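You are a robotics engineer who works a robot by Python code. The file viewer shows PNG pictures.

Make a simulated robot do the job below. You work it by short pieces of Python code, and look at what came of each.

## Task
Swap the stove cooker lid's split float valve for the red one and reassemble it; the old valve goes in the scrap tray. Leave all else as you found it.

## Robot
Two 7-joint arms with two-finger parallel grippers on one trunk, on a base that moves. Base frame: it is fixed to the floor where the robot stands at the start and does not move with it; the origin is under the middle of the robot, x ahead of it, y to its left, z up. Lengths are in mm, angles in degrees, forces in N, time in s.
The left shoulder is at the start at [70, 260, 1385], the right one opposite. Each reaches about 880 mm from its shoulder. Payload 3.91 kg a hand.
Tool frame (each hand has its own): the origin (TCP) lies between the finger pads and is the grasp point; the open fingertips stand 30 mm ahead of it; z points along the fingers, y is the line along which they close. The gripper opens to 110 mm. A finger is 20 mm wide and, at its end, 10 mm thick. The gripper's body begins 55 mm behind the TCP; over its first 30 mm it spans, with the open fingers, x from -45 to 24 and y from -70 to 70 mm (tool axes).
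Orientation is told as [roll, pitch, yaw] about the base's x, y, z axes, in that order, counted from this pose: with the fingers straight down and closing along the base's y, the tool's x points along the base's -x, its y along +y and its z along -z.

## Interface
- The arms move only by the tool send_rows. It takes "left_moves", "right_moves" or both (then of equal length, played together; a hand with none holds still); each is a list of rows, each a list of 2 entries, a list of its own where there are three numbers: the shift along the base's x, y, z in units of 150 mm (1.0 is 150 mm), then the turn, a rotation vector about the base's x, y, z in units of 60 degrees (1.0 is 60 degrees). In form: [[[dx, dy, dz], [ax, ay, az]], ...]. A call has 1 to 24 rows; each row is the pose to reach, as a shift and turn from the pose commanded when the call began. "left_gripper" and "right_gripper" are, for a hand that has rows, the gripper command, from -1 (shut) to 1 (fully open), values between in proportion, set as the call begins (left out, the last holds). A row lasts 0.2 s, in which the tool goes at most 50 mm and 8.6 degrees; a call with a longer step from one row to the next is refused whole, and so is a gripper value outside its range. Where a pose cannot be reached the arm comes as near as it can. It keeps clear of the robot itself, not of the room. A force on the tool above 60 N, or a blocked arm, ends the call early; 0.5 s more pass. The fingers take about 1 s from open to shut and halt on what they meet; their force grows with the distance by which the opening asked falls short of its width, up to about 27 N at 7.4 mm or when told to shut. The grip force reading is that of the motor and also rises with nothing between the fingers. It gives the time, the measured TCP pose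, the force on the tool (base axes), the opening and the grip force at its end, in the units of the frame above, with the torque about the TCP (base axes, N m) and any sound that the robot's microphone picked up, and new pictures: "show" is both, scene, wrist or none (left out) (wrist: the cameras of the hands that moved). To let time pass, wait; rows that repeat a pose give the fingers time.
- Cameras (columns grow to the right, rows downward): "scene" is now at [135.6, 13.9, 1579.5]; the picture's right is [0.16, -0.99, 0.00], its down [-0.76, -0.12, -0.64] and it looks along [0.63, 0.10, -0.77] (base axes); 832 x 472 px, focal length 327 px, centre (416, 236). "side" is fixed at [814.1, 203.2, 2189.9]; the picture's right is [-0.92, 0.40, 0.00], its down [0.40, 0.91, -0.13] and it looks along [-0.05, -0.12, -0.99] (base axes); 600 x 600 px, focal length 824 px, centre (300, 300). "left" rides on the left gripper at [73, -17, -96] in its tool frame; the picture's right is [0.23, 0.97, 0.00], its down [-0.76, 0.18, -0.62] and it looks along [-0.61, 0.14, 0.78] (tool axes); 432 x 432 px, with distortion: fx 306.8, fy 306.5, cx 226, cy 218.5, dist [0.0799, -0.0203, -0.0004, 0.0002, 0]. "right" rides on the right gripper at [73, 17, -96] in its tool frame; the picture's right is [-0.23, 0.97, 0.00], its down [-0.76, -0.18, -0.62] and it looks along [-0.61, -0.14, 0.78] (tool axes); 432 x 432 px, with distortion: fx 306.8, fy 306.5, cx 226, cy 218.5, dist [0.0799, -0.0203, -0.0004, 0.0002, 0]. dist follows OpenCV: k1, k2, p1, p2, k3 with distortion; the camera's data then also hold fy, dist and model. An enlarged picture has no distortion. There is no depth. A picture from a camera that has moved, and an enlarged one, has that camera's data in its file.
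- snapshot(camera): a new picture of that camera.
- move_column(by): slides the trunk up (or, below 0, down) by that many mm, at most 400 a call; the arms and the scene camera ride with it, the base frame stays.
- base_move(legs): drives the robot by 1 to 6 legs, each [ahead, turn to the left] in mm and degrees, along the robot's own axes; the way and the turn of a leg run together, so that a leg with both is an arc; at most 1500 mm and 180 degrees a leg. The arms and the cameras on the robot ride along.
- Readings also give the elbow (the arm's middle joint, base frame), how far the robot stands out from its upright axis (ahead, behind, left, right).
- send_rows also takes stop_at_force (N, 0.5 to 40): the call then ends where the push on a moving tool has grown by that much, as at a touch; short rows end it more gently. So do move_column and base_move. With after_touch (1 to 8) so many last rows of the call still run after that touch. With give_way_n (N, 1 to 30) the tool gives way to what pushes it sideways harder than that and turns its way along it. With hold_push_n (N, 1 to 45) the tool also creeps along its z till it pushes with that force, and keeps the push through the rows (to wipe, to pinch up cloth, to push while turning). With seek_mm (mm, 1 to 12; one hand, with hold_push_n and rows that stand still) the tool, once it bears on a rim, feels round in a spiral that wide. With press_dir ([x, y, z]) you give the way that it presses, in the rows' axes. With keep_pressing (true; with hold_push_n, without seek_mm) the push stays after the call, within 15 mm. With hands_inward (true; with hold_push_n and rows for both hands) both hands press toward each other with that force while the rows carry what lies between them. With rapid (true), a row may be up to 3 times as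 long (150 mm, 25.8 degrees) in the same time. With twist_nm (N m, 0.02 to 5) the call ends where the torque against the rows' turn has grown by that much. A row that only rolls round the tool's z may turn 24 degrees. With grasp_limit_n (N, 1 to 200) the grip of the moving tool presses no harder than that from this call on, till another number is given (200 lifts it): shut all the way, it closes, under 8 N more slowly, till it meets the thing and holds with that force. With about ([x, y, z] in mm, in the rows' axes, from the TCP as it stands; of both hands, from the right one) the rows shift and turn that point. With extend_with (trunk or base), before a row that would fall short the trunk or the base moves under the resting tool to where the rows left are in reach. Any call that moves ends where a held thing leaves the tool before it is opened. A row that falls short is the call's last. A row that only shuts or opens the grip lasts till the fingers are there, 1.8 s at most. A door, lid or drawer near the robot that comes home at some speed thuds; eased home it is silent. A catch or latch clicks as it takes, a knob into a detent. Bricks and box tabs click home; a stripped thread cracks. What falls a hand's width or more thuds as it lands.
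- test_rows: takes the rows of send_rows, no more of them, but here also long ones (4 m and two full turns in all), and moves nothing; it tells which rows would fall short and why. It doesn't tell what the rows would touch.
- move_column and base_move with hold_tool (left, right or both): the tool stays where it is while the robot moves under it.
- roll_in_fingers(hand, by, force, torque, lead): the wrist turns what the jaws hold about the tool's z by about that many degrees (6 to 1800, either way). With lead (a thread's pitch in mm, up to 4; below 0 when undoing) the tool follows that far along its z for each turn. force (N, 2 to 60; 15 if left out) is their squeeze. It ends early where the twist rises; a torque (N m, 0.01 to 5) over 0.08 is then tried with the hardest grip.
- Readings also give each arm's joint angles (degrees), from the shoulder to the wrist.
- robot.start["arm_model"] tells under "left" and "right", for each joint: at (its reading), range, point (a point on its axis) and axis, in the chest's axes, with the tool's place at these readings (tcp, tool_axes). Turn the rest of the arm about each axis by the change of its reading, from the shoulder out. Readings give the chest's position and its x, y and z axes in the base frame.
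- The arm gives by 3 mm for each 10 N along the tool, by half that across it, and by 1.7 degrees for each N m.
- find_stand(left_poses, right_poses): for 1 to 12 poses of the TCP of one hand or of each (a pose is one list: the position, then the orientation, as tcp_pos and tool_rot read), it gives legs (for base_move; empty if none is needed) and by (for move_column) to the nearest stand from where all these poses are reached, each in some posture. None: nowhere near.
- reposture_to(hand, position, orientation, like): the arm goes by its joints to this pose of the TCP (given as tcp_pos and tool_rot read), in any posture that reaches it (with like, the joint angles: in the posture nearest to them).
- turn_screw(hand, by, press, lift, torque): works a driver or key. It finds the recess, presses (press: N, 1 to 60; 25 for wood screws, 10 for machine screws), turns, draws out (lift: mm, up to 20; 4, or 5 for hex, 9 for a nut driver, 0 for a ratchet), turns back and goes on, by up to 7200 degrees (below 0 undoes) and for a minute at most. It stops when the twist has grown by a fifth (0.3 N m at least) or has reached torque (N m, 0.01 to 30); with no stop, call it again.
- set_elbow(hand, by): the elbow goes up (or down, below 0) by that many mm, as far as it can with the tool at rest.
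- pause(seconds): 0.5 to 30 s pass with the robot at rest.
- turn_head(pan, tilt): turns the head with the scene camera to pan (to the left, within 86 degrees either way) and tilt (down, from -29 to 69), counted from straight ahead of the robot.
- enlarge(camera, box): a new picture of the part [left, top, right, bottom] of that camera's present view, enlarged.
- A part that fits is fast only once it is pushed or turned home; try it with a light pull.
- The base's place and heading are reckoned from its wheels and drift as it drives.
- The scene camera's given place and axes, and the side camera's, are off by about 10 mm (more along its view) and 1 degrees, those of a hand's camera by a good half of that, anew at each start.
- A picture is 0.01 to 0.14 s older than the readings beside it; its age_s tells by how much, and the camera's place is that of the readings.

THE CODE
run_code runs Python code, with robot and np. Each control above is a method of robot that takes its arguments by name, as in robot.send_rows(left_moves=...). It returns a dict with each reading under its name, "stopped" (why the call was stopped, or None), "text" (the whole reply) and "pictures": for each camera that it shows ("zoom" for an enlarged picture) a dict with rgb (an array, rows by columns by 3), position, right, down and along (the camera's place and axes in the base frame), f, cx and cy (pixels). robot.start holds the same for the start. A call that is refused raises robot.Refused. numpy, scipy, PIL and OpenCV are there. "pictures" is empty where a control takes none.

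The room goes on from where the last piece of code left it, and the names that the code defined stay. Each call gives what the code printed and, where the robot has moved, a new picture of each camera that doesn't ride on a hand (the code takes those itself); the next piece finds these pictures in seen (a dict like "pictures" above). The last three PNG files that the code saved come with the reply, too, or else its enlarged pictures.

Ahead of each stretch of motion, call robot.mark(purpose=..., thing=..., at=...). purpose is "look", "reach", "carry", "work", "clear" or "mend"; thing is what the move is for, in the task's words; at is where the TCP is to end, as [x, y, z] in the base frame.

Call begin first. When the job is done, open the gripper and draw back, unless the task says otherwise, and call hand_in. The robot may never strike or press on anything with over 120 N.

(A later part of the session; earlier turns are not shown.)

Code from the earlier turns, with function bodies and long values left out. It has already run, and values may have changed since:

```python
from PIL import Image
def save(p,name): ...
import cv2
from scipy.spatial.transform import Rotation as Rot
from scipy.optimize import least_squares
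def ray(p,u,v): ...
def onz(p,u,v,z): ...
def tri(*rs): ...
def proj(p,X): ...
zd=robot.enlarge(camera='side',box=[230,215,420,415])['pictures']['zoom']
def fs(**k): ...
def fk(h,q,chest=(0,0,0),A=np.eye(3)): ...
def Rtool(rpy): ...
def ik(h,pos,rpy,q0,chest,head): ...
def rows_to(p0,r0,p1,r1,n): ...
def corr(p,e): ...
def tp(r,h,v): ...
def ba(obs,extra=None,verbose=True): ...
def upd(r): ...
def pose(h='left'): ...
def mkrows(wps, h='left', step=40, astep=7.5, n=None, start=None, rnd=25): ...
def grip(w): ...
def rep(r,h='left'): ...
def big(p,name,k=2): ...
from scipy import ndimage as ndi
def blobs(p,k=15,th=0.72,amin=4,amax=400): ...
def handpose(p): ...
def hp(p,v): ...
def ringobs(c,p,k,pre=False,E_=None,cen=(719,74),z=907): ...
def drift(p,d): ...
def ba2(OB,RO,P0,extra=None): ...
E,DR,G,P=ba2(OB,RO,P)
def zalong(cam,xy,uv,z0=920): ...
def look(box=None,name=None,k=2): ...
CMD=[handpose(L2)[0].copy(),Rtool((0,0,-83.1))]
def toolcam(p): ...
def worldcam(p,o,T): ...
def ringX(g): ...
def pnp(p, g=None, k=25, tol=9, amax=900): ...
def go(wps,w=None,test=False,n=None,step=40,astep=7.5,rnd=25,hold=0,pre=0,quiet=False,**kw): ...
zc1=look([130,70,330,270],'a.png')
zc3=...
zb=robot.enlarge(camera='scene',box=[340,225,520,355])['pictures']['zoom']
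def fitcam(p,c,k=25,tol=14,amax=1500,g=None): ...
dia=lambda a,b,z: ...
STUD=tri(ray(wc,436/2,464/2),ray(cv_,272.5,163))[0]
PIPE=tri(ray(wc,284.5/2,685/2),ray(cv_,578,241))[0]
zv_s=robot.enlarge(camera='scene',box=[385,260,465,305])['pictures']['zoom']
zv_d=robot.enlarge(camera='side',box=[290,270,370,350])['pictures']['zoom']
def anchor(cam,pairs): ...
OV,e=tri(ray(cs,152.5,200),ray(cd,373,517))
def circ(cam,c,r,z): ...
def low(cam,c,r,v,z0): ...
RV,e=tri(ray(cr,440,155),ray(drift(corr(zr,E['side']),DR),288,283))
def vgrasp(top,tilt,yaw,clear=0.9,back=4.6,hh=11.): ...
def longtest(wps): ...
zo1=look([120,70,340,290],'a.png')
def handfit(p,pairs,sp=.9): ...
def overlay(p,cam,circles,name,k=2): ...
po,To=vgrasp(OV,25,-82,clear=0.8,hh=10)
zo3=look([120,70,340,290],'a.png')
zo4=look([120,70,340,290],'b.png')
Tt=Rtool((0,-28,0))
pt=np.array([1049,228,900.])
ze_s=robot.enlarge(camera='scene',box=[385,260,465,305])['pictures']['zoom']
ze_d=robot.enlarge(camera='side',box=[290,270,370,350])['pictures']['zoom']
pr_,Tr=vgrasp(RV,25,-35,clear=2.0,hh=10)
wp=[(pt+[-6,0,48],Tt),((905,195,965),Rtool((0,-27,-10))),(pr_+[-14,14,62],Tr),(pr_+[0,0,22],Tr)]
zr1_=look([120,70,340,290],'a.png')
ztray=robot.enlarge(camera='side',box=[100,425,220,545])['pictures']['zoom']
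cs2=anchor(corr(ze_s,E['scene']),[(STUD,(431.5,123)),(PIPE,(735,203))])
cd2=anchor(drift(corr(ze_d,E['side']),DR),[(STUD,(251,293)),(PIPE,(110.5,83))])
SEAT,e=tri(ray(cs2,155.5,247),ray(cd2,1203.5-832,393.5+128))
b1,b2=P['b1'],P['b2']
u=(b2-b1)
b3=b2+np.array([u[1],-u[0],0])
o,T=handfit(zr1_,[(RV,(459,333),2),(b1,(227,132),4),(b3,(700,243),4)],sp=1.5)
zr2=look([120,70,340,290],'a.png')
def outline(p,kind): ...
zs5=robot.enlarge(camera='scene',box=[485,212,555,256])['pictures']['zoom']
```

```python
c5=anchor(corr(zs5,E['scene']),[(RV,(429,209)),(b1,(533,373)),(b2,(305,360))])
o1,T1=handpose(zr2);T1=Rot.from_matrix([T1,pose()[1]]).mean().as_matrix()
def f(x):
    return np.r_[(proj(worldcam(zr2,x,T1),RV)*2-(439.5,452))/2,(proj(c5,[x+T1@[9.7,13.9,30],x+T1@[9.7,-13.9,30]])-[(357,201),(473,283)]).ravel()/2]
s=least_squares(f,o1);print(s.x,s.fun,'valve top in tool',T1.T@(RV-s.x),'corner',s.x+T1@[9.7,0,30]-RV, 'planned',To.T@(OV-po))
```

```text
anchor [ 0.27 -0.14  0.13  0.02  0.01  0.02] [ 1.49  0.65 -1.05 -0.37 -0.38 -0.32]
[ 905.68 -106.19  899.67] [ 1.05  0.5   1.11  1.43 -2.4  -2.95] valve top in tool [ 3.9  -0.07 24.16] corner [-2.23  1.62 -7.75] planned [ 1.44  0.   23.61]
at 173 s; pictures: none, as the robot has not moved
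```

```python
r=go([(CMD[0]+[-0.9,0.6,-0.9],Tr)],n=1)
r=upd(robot.send_rows(left_moves=[[[0,0,0],[0,0,0]]],left_gripper=-1));rep(r)
zr3=look([120,70,340,290],'a.png');print(outline(zr3,'red'))
if 15<r['left_gripper_width']<18.5:
    robot.mark(purpose='carry',thing='red float valve',at=[904,-105,925])
    r=go([(CMD[0]+[0,0,24],Tr)],n=4,stop_at_force=15)
    zr4=look([120,70,340,290],'b.png');print(outline(zr4,'red'))
    zs5=robot.enlarge(camera='scene',box=[485,205,555,256])['pictures']['zoom'];save(zs5,'c.png')
```

```text
stopped: None | t 173.4 | pos [903.3, -104.0, 898.9] rot [-0.2, -25.2, -34.8] F [0.9, -0.1, -0.8] T [-0.01, -0.03, 0.02] w 27.4 gf 0.0 q [82.3, -17.9, -99.0, 39.3, -56.3, -8.0, 108.9]
   ["left joints allow a turn about the tool's z of: [320.0, -120.0]", 'stops so far: 1']
stopped: None | t 173.9 | pos [903.5, -104.0, 898.8] rot [-0.2, -25.2, -34.8] F [0.2, 0.1, 0.6] T [0.02, 0.0, 0.04] w 16.6 gf 26.8 q [82.2, -18.0, -99.0, 39.1, -56.2, -7.9, 108.8]
   ["left joints allow a turn about the tool's z of: [320.0, -120.0]", 'stops so far: 1']
(array([374, 500, 364, 506]), array([439.78, 438.08]))
stopped: None | t 175.5 | pos [904.1, -103.4, 924.2] rot [-0.2, -25.2, -34.8] F [-0.4, 0.0, -1.2] T [0.0, 0.05, 0.02] w 16.6 gf 26.5 q [84.6, -17.2, -97.0, 41.5, -58.9, -8.4, 110.0]
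   ["left joints allow a turn about the tool's z of: [320.0, -120.0]", 'stops so far: 1']
(array([378, 510, 360, 448]), array([446.58, 402.46]))
at 176 s; pictures: scene, side, a.png, b.png, c.png
```

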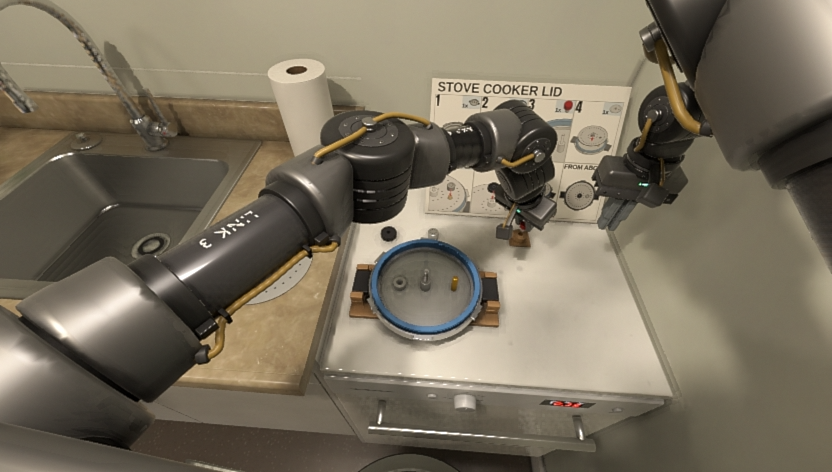

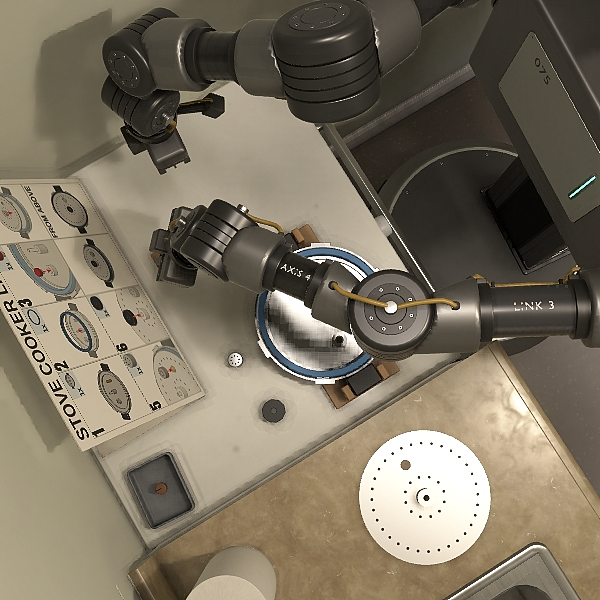

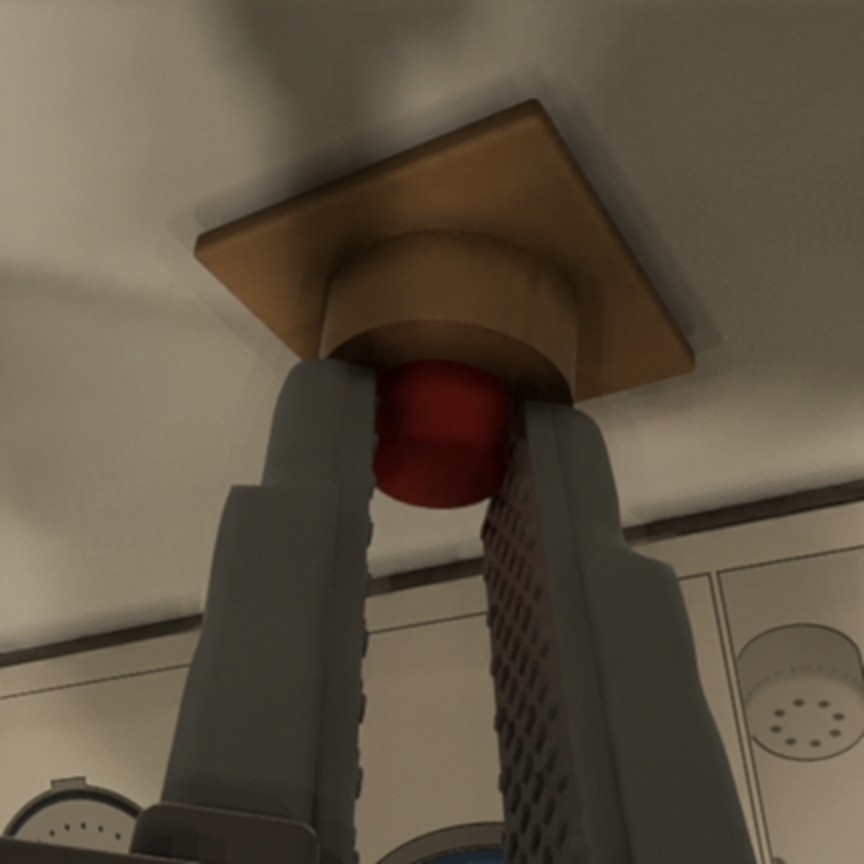

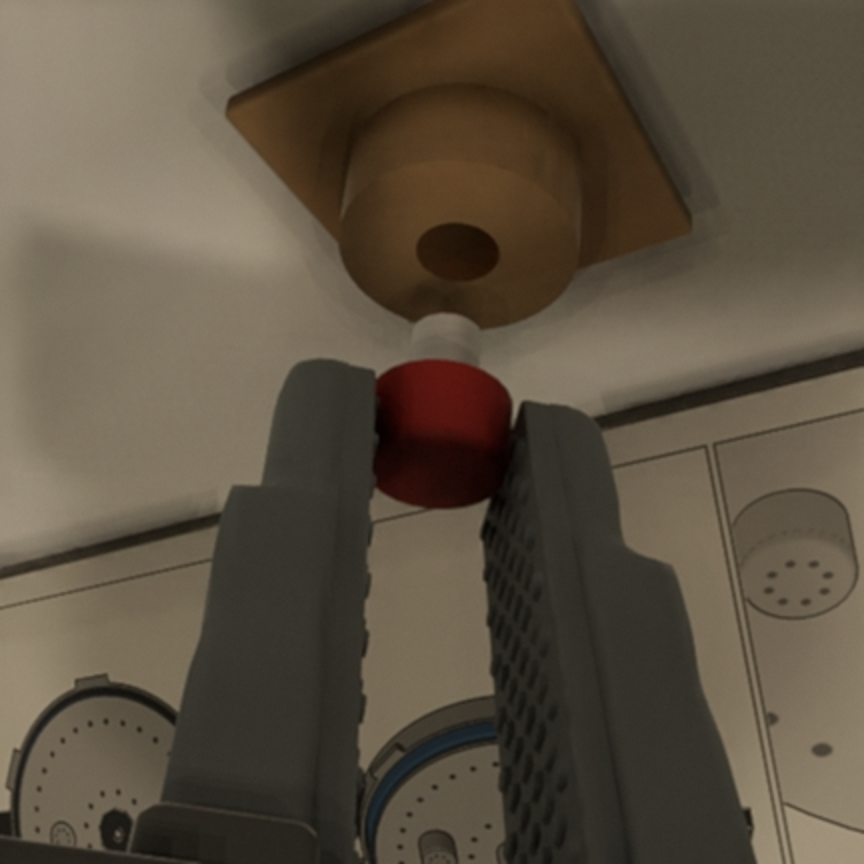

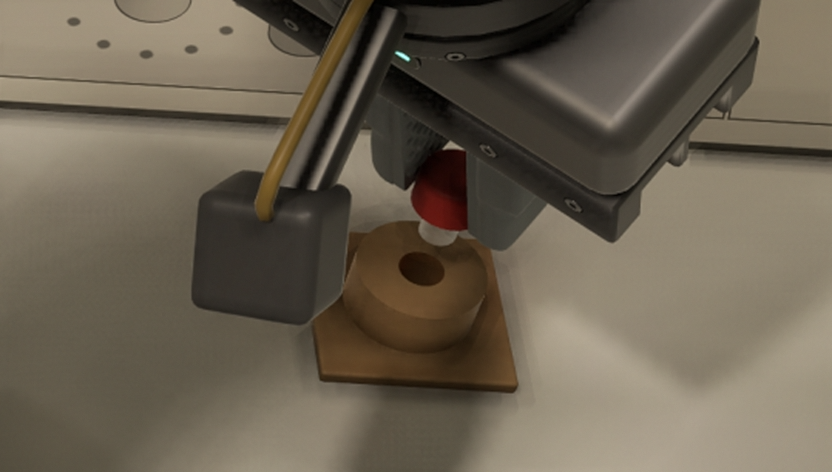

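```python
CMD[0]=np.array([904.2,-104.8,923.6]);CMD[1]=Tr
ph=np.array([709.9,131.4,940.5])
wp=[((890,-85,975),Tr),((745,115,992),Rtool((0,-25,-76))),(ph+[0,0,32],To),(ph,To)]
go(wp,test=True,step=36)
robot.mark(purpose='carry',thing='red float valve',at=[710,131.5,924])
r=go(wp,step=36)
zi1=look([120,70,340,290],'a.png');print(handpose(zi1)[0])
zs5=robot.enlarge(camera='scene',box=[365,255,445,305])['pictures']['zoom'];save(zs5,'b.png')
```

```text
12 every row is in reach
stopped: None | t 178.4 | pos [708.5, 132.5, 939.4] rot [-0.1, -25.1, -82.0] F [-0.4, 0.4, 0.0] T [0.0, -0.03, 0.01] w 16.6 gf 27.9 q [83.7, 34.1, -91.4, 116.8, -62.6, -5.5, 85.5]
   ["left joints allow a turn about the tool's z of: [260.0, -90.0]", 'stops so far: 1']
[708.66 131.92 941.64]
at 178 s; pictures: scene, side, a.png, b.png
```

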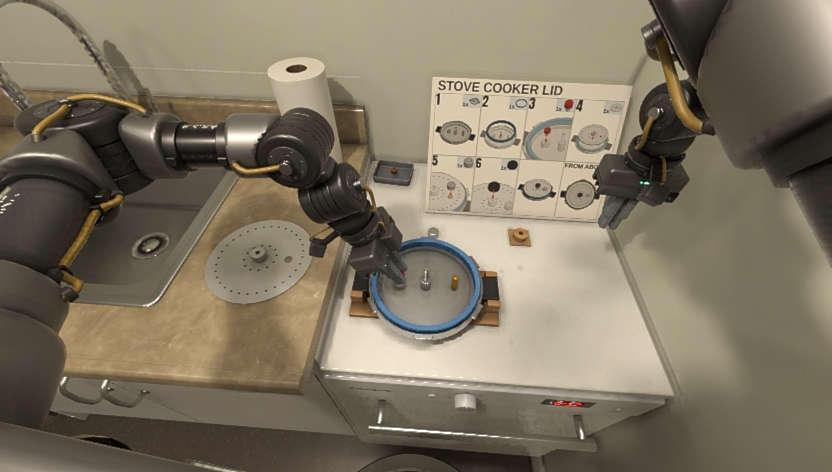

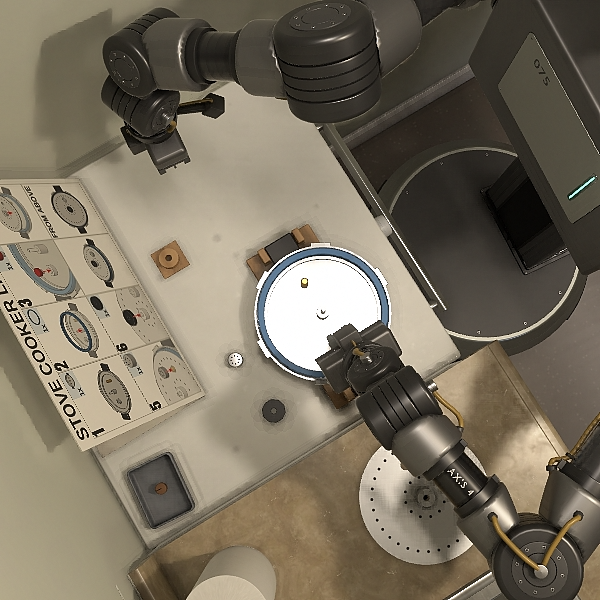

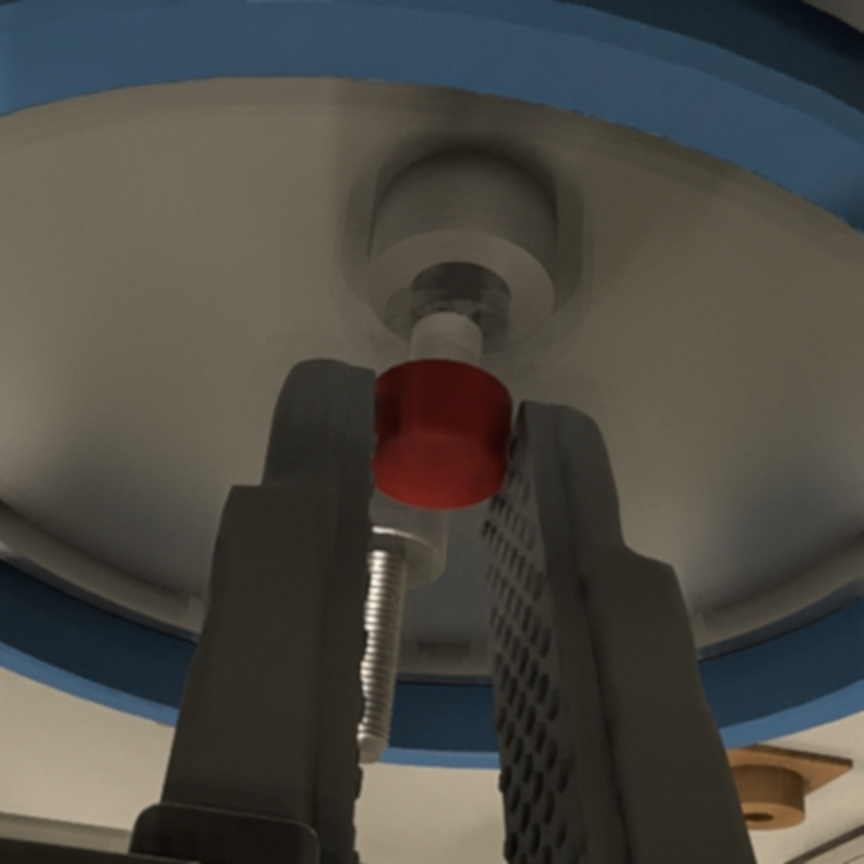

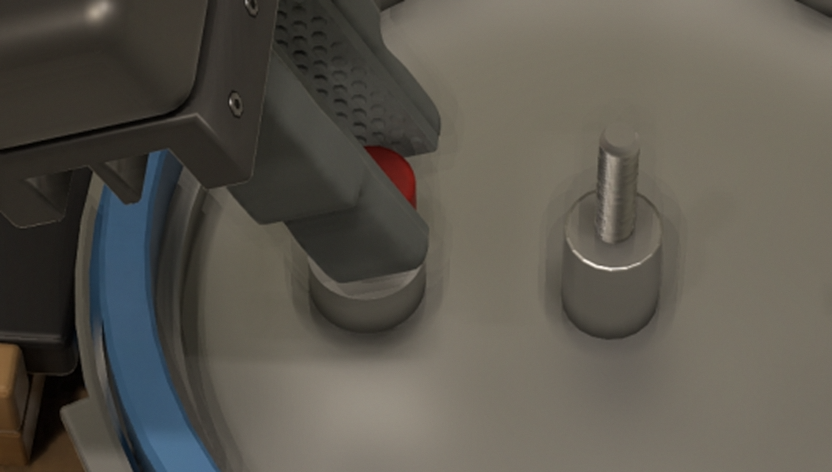

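```python
robot.mark(purpose='carry',thing='red float valve',at=[710,132.5,924])
c0=CMD[0].copy();d=np.array([0.45,1.15,0])
r=go([(c0+d+[0,0,-3],To),(c0+d+[0,0,-19],To)],n=9,rnd=1,stop_at_force=4)
zi2=look([120,70,340,290],'a.png');print(handpose(zi2)[0])
zs5=robot.enlarge(camera='scene',box=[365,255,445,305])['pictures']['zoom'];save(zs5,'b.png')
```

```text
stopped: stopped in row 9 (left hand): the force on the tool changed by as much as was asked; the commanded pose now lies on the row's line, as far along as the tool got | t 180.8 | pos [709.5, 133.6, 924.6] rot [0.0, -25.2, -81.7] F [-0.4, 0.2, 1.3] T [0.0, 0.03, -0.03] w 16.6 gf 26.6 q [81.8, 34.2, -91.9, 115.6, -61.6, -6.8, 83.4]
   ["left joints allow a turn about the tool's z of: [260.0, -90.0]", 'stops so far: 1', "stopped in row 9 (left hand): the force on the tool changed by as much as was asked; the commanded pose now lies on the row's line, as far along as the tool got"]
[709.46 133.82 925.75]
at 181 s; pictures: scene, side, a.png, b.png
```

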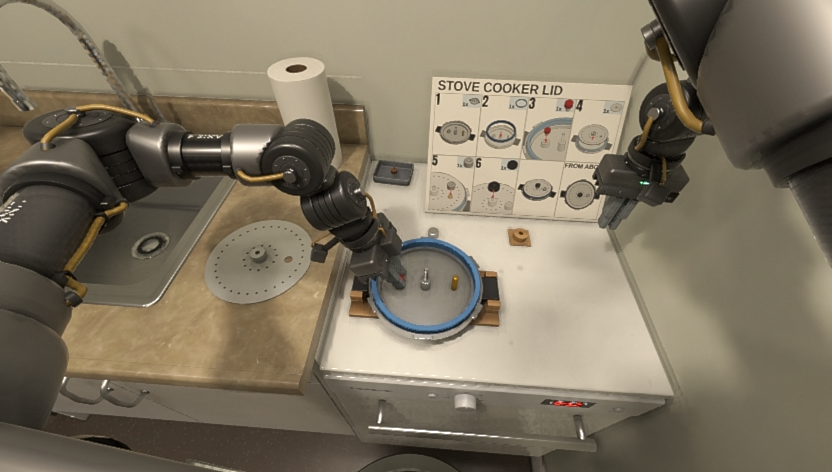

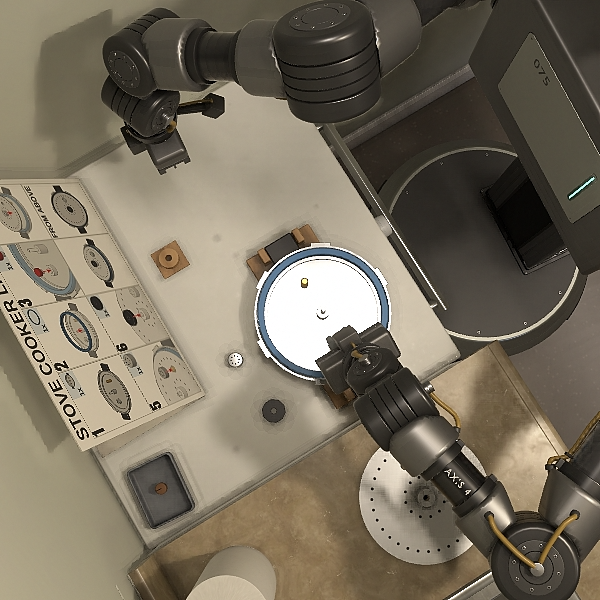

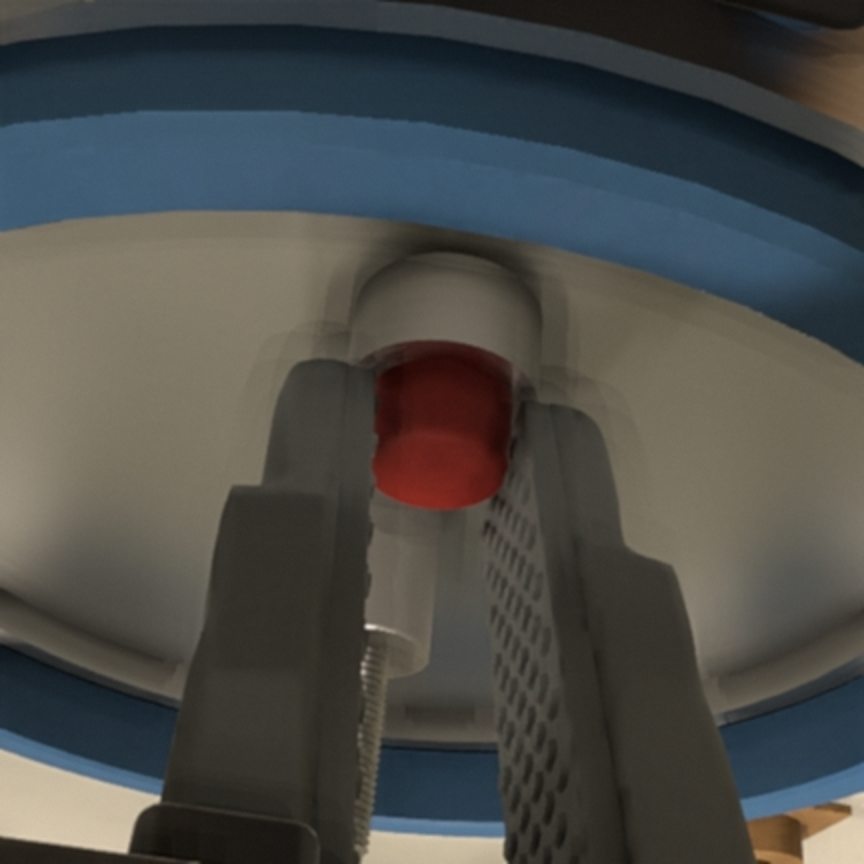

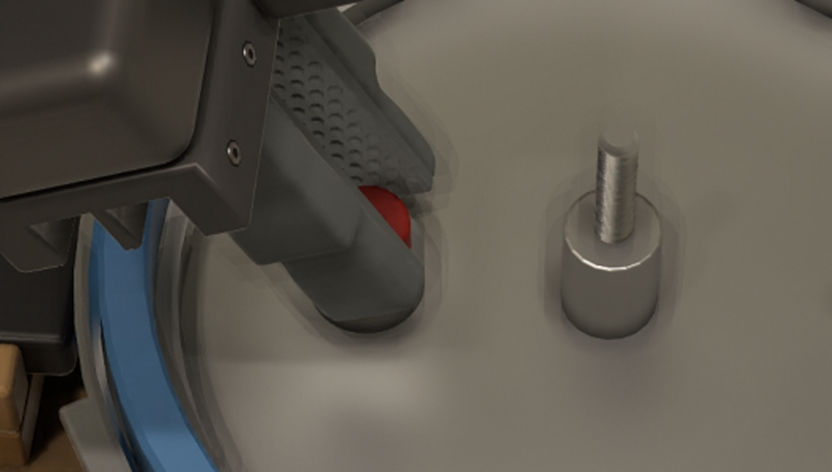

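```python
CMD[0]=np.array([709.6,133.4,925.0]);CMD[1]=To
robot.mark(purpose='reach',thing='cover plate',at=[690.5,394,948])
wp=[((709.3,137,985),To),((692,380,998),(0,0,-86)),((690.5,394.2,974),(0,0,-86))]
go(wp,test=True,pre=2,step=38)
r=go(wp,w=38,pre=2,step=38,rnd=22)
zp1=look([130,70,330,270],'a.png');pk=look()
zn_s=robot.enlarge(camera='scene',box=[385,260,465,305])['pictures']['zoom']
zn_d=robot.enlarge(camera='side',box=[290,270,370,350])['pictures']['zoom']
Image.fromarray(np.vstack([np.hstack([zn_s['rgb'],zn_d['rgb'][128:600]]),np.hstack([zv_s['rgb'],zv_d['rgb'][128:600]])])).save('c.png')
GP=G.copy();GP[:3]=[690.5,394.2,914.9];GP[5:7]-=0.5
o,T=pnp(pk,g=GP,k=17,tol=8)
```

```text
12 every row is in reach
stopped: None | t 184.2 | pos [690.3, 394.2, 972.6] rot [-0.2, -0.3, -86.1] F [0.1, -0.8, 0.1] T [-0.01, 0.03, -0.02] w 38.2 gf 0.0 q [110.7, 52.5, -120.3, 116.6, -72.2, 5.6, 63.0]
   ["left joints allow a turn about the tool's z of: [230.0, -110.0]", 'stops so far: 1']
pnp n 33 med 0.05 tcp [690.47 394.53 973.1 ] rpy [ -0.23  -0.42 -86.06] tip [690.37 394.3  943.1 ]
at 184 s; pictures: scene, side, a.png, c.png
```

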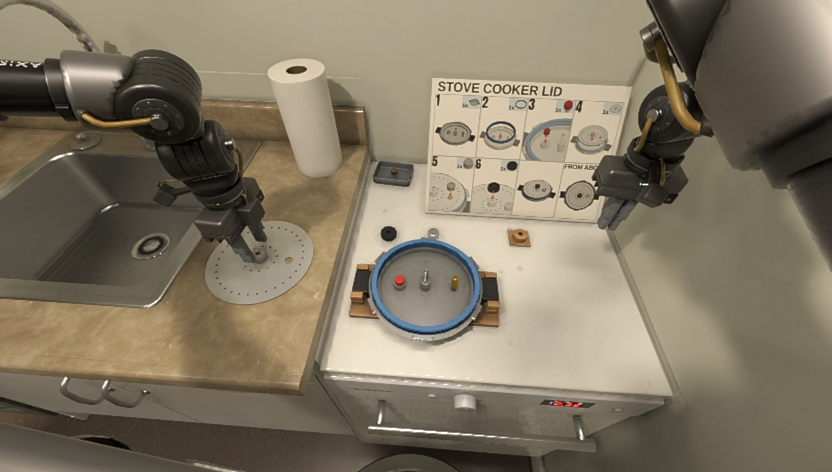

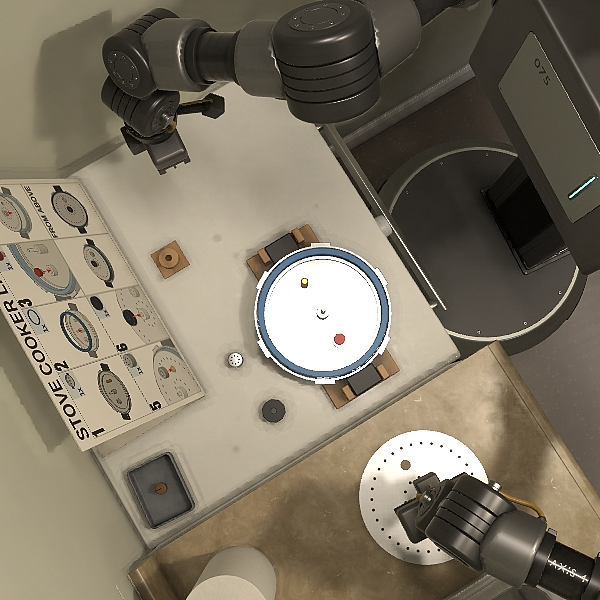

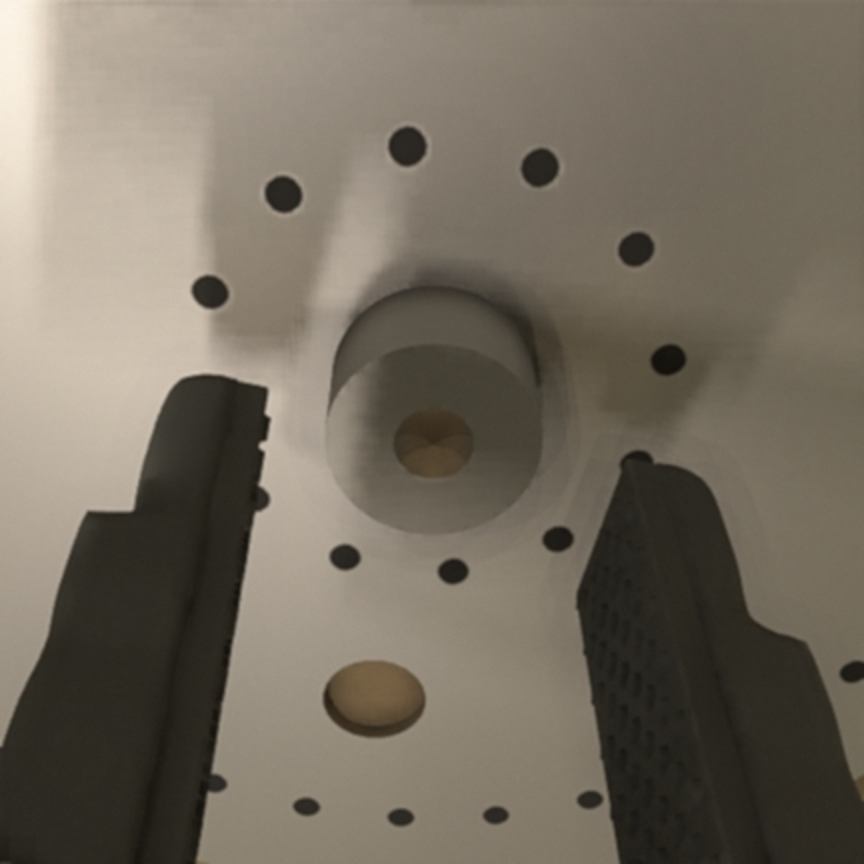

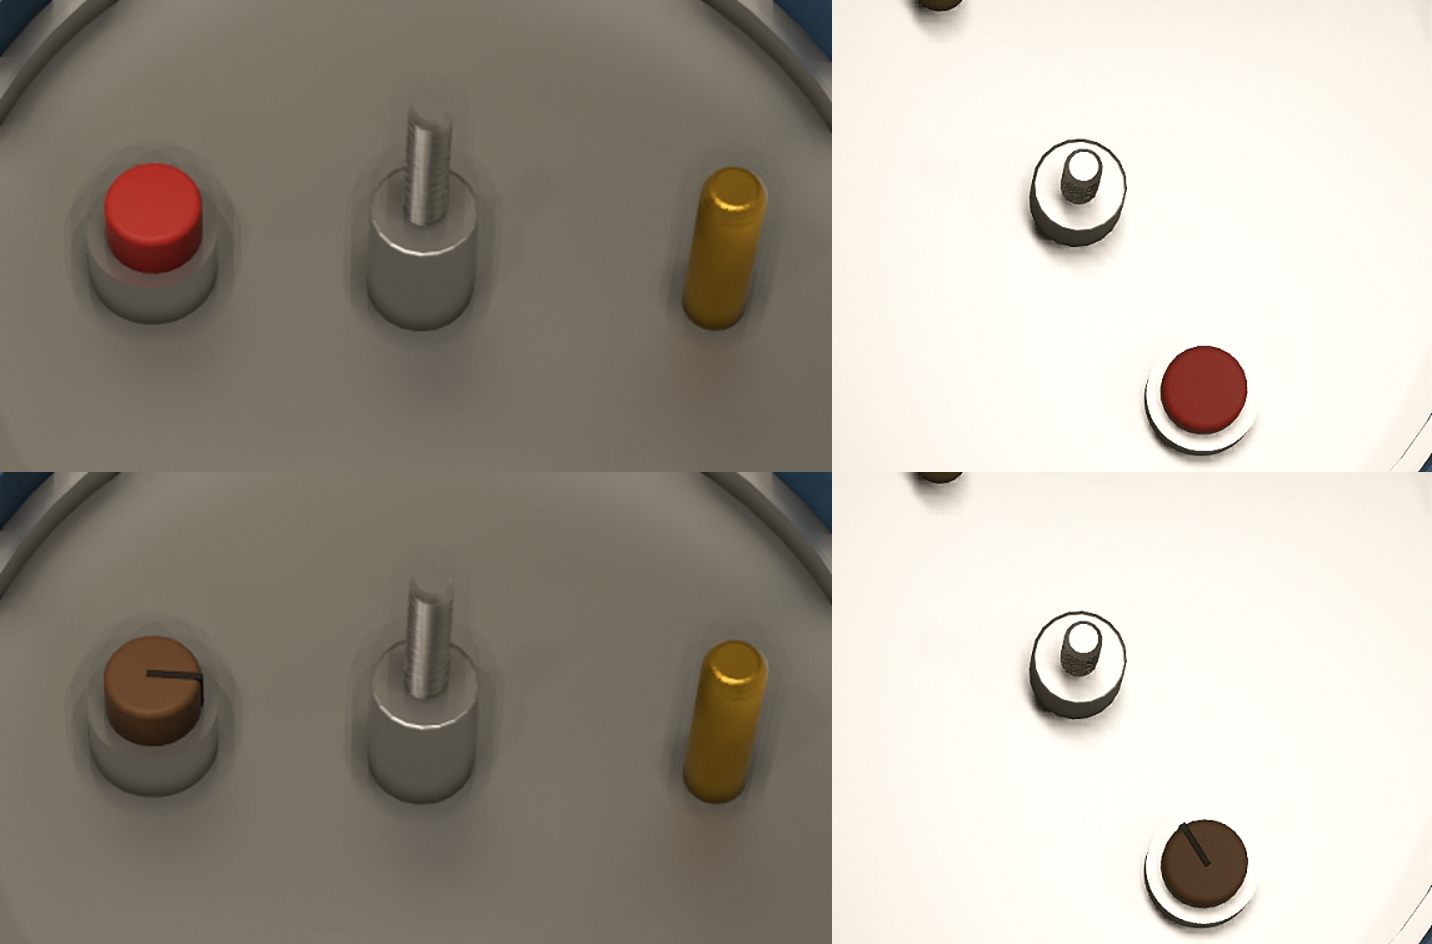

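```python
CMD[0],CMD[1]=o.copy(),T.copy()
r=go([((690.5,394.2,948.1),(0,0,-86))],n=3)
pk=look();o,T=pnp(pk,g=GP,k=17,tol=8)
if np.linalg.norm(o[:2]+T[:2,2]*22-GP[:2])<1.3:
    r=upd(robot.send_rows(left_moves=[[[0,0,0],[0,0,0]]],left_gripper=-1));rep(r)
    robot.mark(purpose='carry',thing='cover plate',at=[718.3,74,941.5])
    wp=[((690.5,394.2,992),(0,0,-86)),((717,90,998),(0,0,-85.6)),((718.3,74,979),(0,0,-85.6))]
    r=go(wp,step=36,rnd=20)
    pk2=look();zp2=look([130,90,330,290],'a.png');print(handpose(zp2)[0])
    zq=robot.enlarge(camera='scene',box=[345,220,515,350])['pictures']['zoom'];save(zq,'b.png')
    zqd=robot.enlarge(camera='side',box=[230,215,420,415])['pictures']['zoom'];save(zqd,'c.png')
```

```text
stopped: None | t 185.2 | pos [691.3, 395.0, 949.3] rot [0.3, 0.2, -86.2] F [0.0, 0.6, 0.4] T [-0.03, -0.03, -0.03] w 38.2 gf 0.0 q [107.3, 52.0, -120.7, 115.8, -70.3, 2.0, 62.8]
   ["left joints allow a turn about the tool's z of: [230.0, -110.0]", 'stops so far: 1']
pnp n 32 med 0.05 tcp [691.14 394.61 948.31] rpy [  0.26   0.16 -86.03] tip [691.28 394.7  918.31]
stopped: None | t 185.7 | pos [690.0, 394.4, 948.3] rot [0.3, 0.2, -86.2] F [0.0, 0.8, 0.1] T [0.0, -0.03, 0.04] w 24.8 gf 26.6 q [107.2, 52.0, -120.7, 116.0, -70.3, 1.9, 63.1]
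   ["left joints allow a turn about the tool's z of: [230.0, -110.0]", 'stops so far: 1']
stopped: None | t 188.6 | pos [718.1, 74.1, 979.4] rot [0.2, 0.3, -85.4] F [-0.4, 0.5, -2.8] T [-0.01, -0.05, 0.01] w 24.7 gf 25.8 q [105.2, 5.7, -109.3, 104.3, -69.5, 10.2, 99.9]
   ["left joints allow a turn about the tool's z of: [280.0, -70.0]", 'stops so far: 1']
[717.44  72.53 981.57]
at 189 s; pictures: scene, side, a.png, b.png, c.png
```

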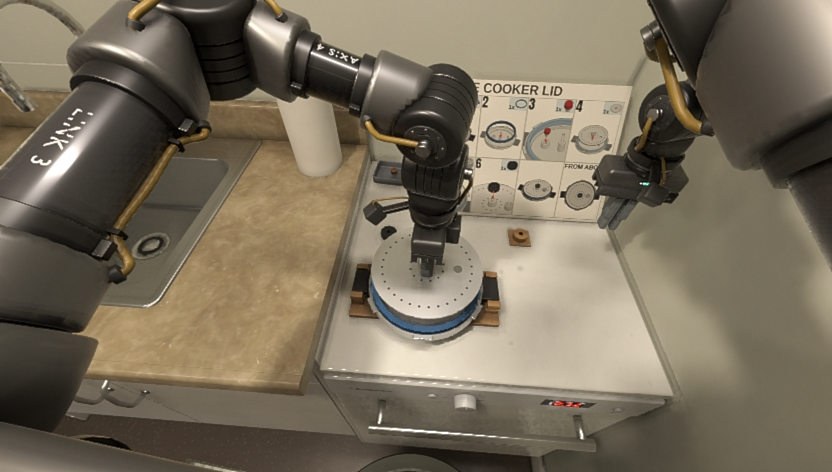

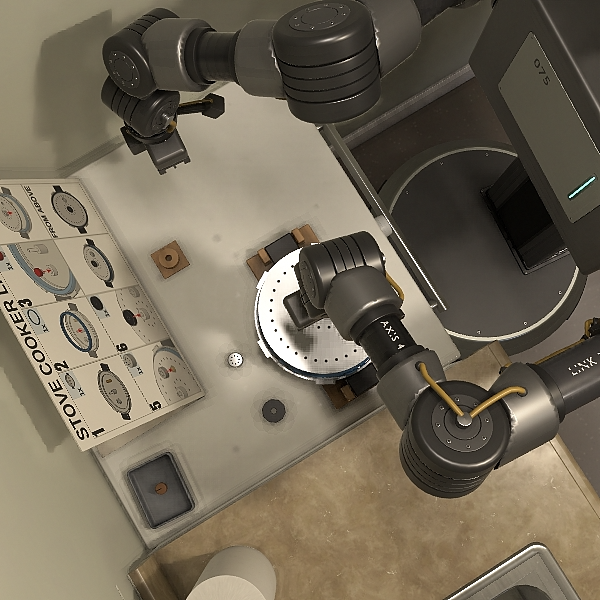

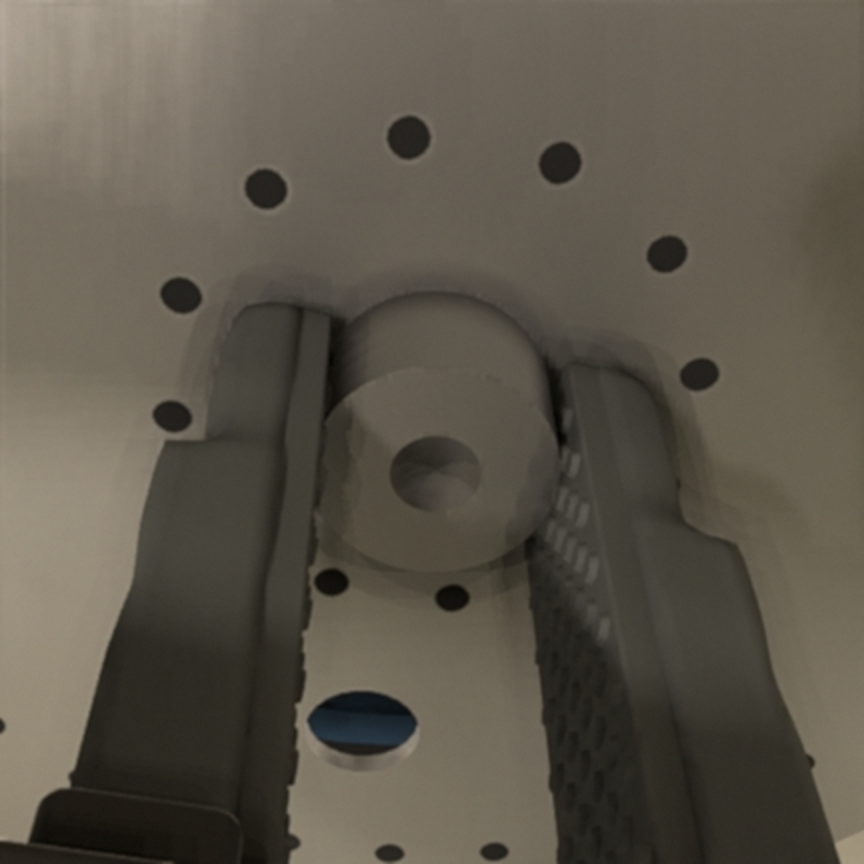

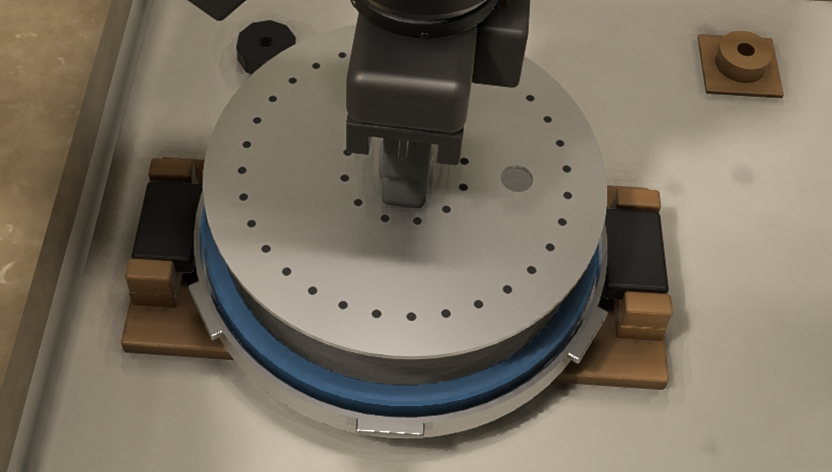

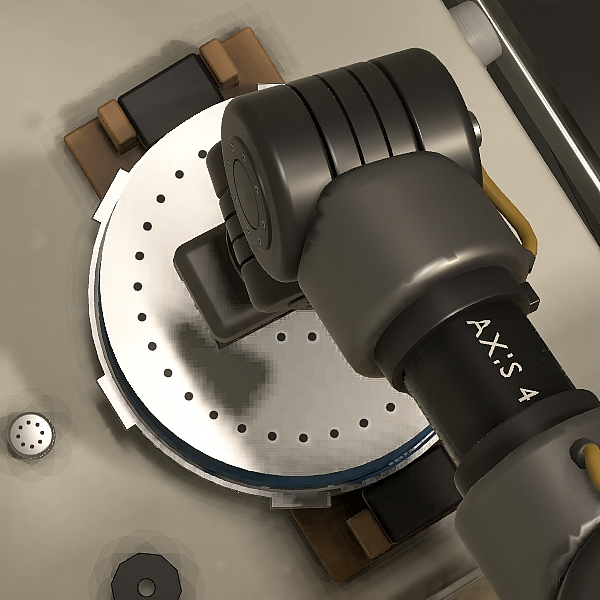

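```python
def fitcam2(q,p,k=15,tol=8,amax=400):
    X=ringX(G);b=blobs(p,k,amax=amax)+.5
    pr=proj(q,X);d=np.linalg.norm(pr[:,None]-b[None],axis=2);j=d.argmin(1);ok=d.min(1)<tol
    s=least_squares(lambda x:np.r_[((proj(corr(q,x),X[ok])-b[j[ok]])/.5).ravel(),x[:3]/1.5,x[3:]/.15],np.zeros(6),loss='cauchy')
    print('fitcam',ok.sum(),s.x,np.median(np.abs(s.fun[:-6])*.5).round(2));return corr(q,s.x)
CD=fitcam2(drift(corr(zd,E['side']),DR),zd)
CB=fitcam2(corr(zb,E['scene']),zb)
def scene_anchor(p,pts,half=22):
    # align static patches with the reference picture zb
    q=corr(p,E['scene']);g0=cv2.cvtColor(zb['rgb'],cv2.COLOR_RGB2GRAY).astype(np.float32);g1=cv2.cvtColor(p['rgb'],cv2.COLOR_RGB2GRAY).astype(np.float32)
    s=q['f']/CB['f'];pairs=[]
    for X in pts:
        u0=proj(CB,X);u1=proj(q,X)
        M=np.array([[1/s,0,u0[0]-.5-half/s],[0,1/s,u0[1]-.5-half/s]])
        t=cv2.warpAffine(g0,M,(2*half+1,2*half+1),flags=cv2.INTER_CUBIC|cv2.WARP_INVERSE_MAP)
        w=cv2.getRectSubPix(g1,(2*half+25,2*half+25),(float(u1[0]-.5),float(u1[1]-.5)))
        t=cv2.resize(t,None,fx=4,fy=4,interpolation=cv2.INTER_CUBIC);w=cv2.resize(w,None,fx=4,fy=4,interpolation=cv2.INTER_CUBIC)
        _,m,_,l=cv2.minMaxLoc(cv2.matchTemplate(w,t,cv2.TM_CCOEFF_NORMED))
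        if m>.9:pairs.append((np.array(X),u1+np.array(l)/4-12))
    return anchor(q,pairs)
STAT=[onz(CB,152,258,893),onz(CB,643,292,893),onz(CB,389,408,897),onz(CB,172,152,893),onz(CB,215,318,897),onz(CB,573,340,897)]
CQ=scene_anchor(zq,STAT)
def platefit(views,z0):
    X=ringX(G)-G[:3];M=[]
    for cam,p in views:
        b=blobs(p,15)+.5;pr=proj(cam,X+[G[0],G[1],z0]);d=np.linalg.norm(pr[:,None]-b[None],axis=2);j=d.argmin(1);ok=d.min(1)<9;M.append((cam,ok,b[j[ok]]))
    f=lambda x:np.concatenate([((proj(c,Rot.from_rotvec(np.radians(x[3:])).apply(X[ok])+x[:3])-b)/.4).ravel() for c,ok,b in M])
    s=least_squares(f,[G[0],G[1],z0,0,0,0],loss='cauchy');print('plate',s.x,[m[1].sum() for m in M],np.median(np.abs(s.fun))*.4);return s.x
x=platefit([(CD,zqd),(CQ,zq)],947)
print('stud',STUD,'axis',G[:3])
```

```text
fitcam 44 [ 0.04  0.07 -0.02  0.01 -0.   -0.  ] 0.04
fitcam 35 [-0.48  0.31 -0.21  0.    0.08  0.15] 0.05
anchor [ 0.59  0.21 -0.28 -0.01 -0.    0.03] [-0.43 -0.62 -0.67  0.64  4.41  0.39 -0.42 -0.3  -1.48 -0.95 -1.42  0.87]
plate [718.57  73.37 947.29   0.2   -0.17  -0.8 ] [np.int64(19), np.int64(34)] 0.09701611510573116
stud [718.24  73.84 937.42] axis [718.25  73.95 908.31]
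at 189 s; pictures: none, as the robot has not moved
```

```python
c0=CMD[0].copy();d=np.array([-0.3,0.55,0]);T1=Rot.from_euler('z',0.8,degrees=True).as_matrix()@CMD[1]
robot.mark(purpose='carry',thing='cover plate',at=[718.3,74,941])
r=go([(c0+d+[0,0,-3],T1),(c0+d+[0,0,-42],T1)],n=14,rnd=1,stop_at_force=5)
zp3=look([130,90,330,290],'a.png');print(handpose(zp3)[0])
zq=robot.enlarge(camera='scene',box=[345,220,515,350])['pictures']['zoom'];save(zq,'b.png')
zqd=robot.enlarge(camera='side',box=[230,215,420,415])['pictures']['zoom']
STAT=STAT[:2]+STAT[3:]
x=platefit([(CD,zqd),(scene_anchor(zq,STAT),zq)],908.5)
```

```text
stopped: stopped in row 14 (left hand): the force on the tool changed by as much as was asked; the commanded pose now lies on the row's line, as far along as the tool got | t 192.1 | pos [718.8, 74.6, 940.6] rot [0.3, 0.3, -84.9] F [0.2, 0.2, -2.5] T [0.03, 0.0, -0.04] w 24.7 gf 26.9 q [100.7, 5.1, -111.4, 102.6, -68.2, 6.0, 99.3]
   ["left joints allow a turn about the tool's z of: [280.0, -70.0]", 'stops so far: 1', "stopped in row 14 (left hand): the force on the tool changed by as much as was asked; the commanded pose now lies on the row's line, as far along as the tool got"]
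[717.8   72.93 940.77]
anchor [ 0.03  0.19 -0.06 -0.01  0.02  0.07] [ 0.23 -0.38  0.19  0.5   0.35 -0.12 -0.46 -0.73 -0.24  0.81]
plate [718.78  74.1  908.14   0.05  -0.03  -0.38] [np.int64(18), np.int64(34)] 0.05547054067895374
at 192 s; pictures: scene, side, a.png, b.png
```

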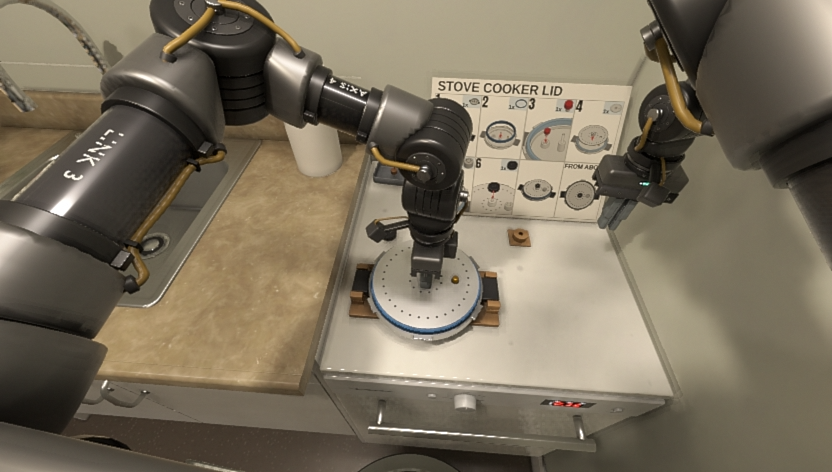

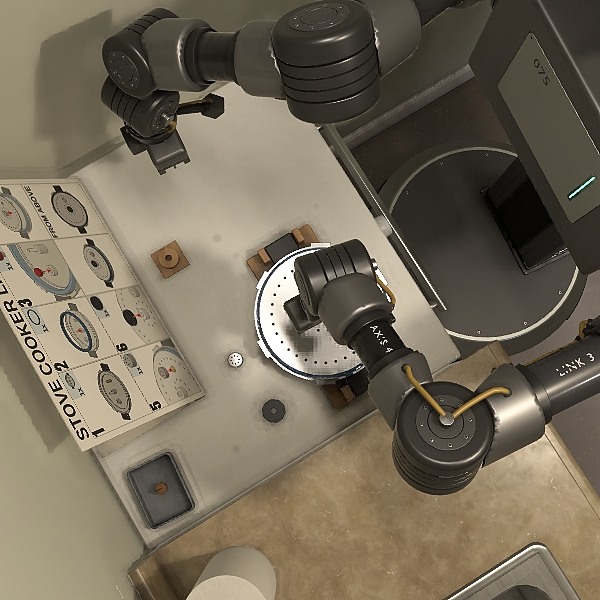

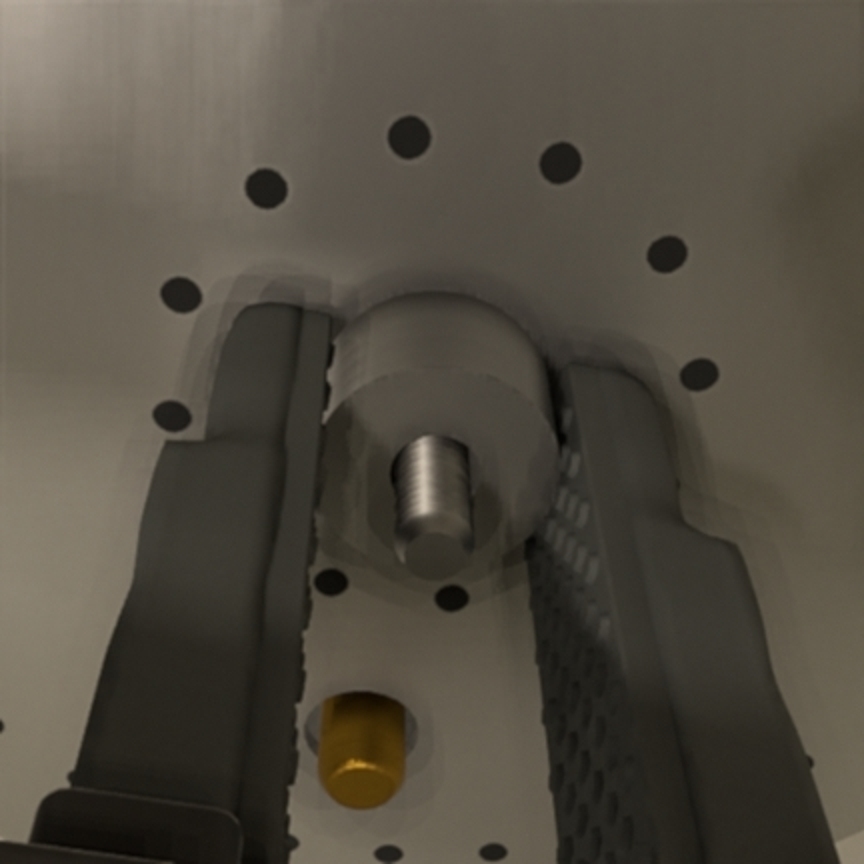

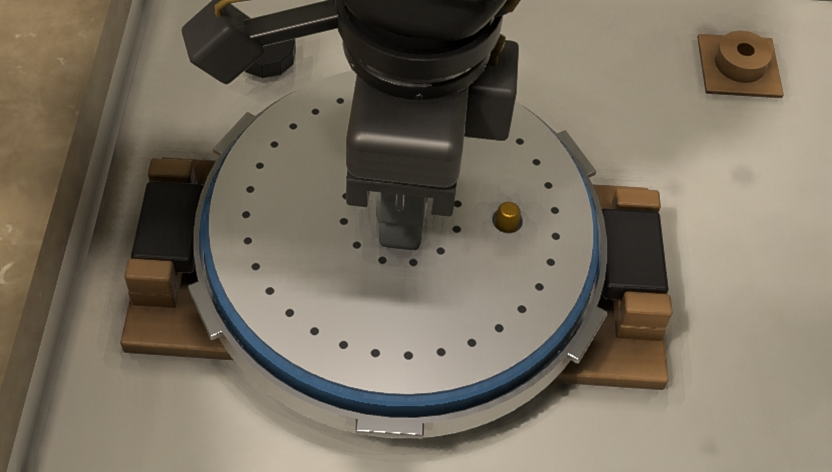

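```python
CMD[0]=np.array([718.6,73.9,941.2]);CMD[1]=Rtool((0.3,0.3,-84.9))
robot.mark(purpose='reach',thing='perforated cap',at=[875.8,85.8,881.5])
wp=[((718.6,73.9,988),(0,0,-84)),((875.8,85.8,975),(0,0,-50)),((875.8,85.8,905),(0,0,-50))]
r=go(wp,w=37,pre=2,step=38,rnd=18)
zc6=look([130,70,330,270],'a.png');print(handpose(zc6)[0])
zq=robot.enlarge(camera='scene',box=[345,220,515,350])['pictures']['zoom'];save(zq,'b.png')
zqd=robot.enlarge(camera='side',box=[230,215,420,415])['pictures']['zoom']
x=platefit([(CD,zqd),(scene_anchor(zq,STAT),zq)],908.5)
G2=G.copy();G2[:3]=x[:3];G2[5:7]+=x[5]
def capfit(p,guess,ph0=None):
    # cap top in the tool frame from its 8 holes
    tc=toolcam(p);b=blobs(p,15,th=.8,amax=120)+.5;u=proj(tc,guess);b=b[np.linalg.norm(b-u,axis=1)<42]
    Xb=np.array([onz(tc,*v,guess[2]) for v in b]);c=Xb.mean(0);an=np.arctan2(Xb[:,1]-c[1],Xb[:,0]-c[0]);ph=np.angle(np.exp(8j*an).mean())/8;k=np.round((an-ph)/(np.pi/4))
    f=lambda x:(proj(tc,np.c_[x[0]+6.5*np.cos(x[3]+k*np.pi/4),x[1]+6.5*np.sin(x[3]+k*np.pi/4),np.full(len(k),x[2])])-b).ravel()
    s=least_squares(f,[*c,ph]);print('cap in tool',len(b),s.x[:3],'rms',np.sqrt(np.mean(s.fun**2)).round(2),'at given z',c);return s.x[:3],c
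capfit(zc3,[0,0,16.7]);capfit(zc1,[0,1,43.4]);ct_,c_=capfit(zc6,[0,0,40.4])
```

```text
stopped: None | t 195.2 | pos [876.1, 85.6, 904.5] rot [-0.3, 0.1, -49.7] F [-0.7, 0.1, -0.7] T [-0.01, -0.01, -0.01] w 36.8 gf 0.2 q [93.0, -5.4, -118.8, 51.1, -68.4, 20.5, 97.6]
   ["left joints allow a turn about the tool's z of: [290.0, -90.0]", 'stops so far: 1']
[876.22  85.28 904.69]
anchor [-0.03  0.16 -0.33 -0.01  0.02  0.06] [ 0.06 -0.39  0.55  0.5   0.16 -0.33 -0.4  -0.52 -0.35  0.78]
plate [718.48  74.16 908.11   0.12   0.    -0.32] [np.int64(31), np.int64(44)] 0.10022933741470297
cap in tool 7 [-0.25 -0.16 16.63] rms 0.07 at given z [-1.22 -0.3  16.7 ]
cap in tool 5 [-11.25   5.76  61.9 ] rms 3.59 at given z [-2.02  3.11 43.4 ]
cap in tool 8 [-0.54  0.71 40.24] rms 0.1 at given z [-0.63  0.74 40.4 ]
at 195 s; pictures: scene, side, a.png, b.png
```

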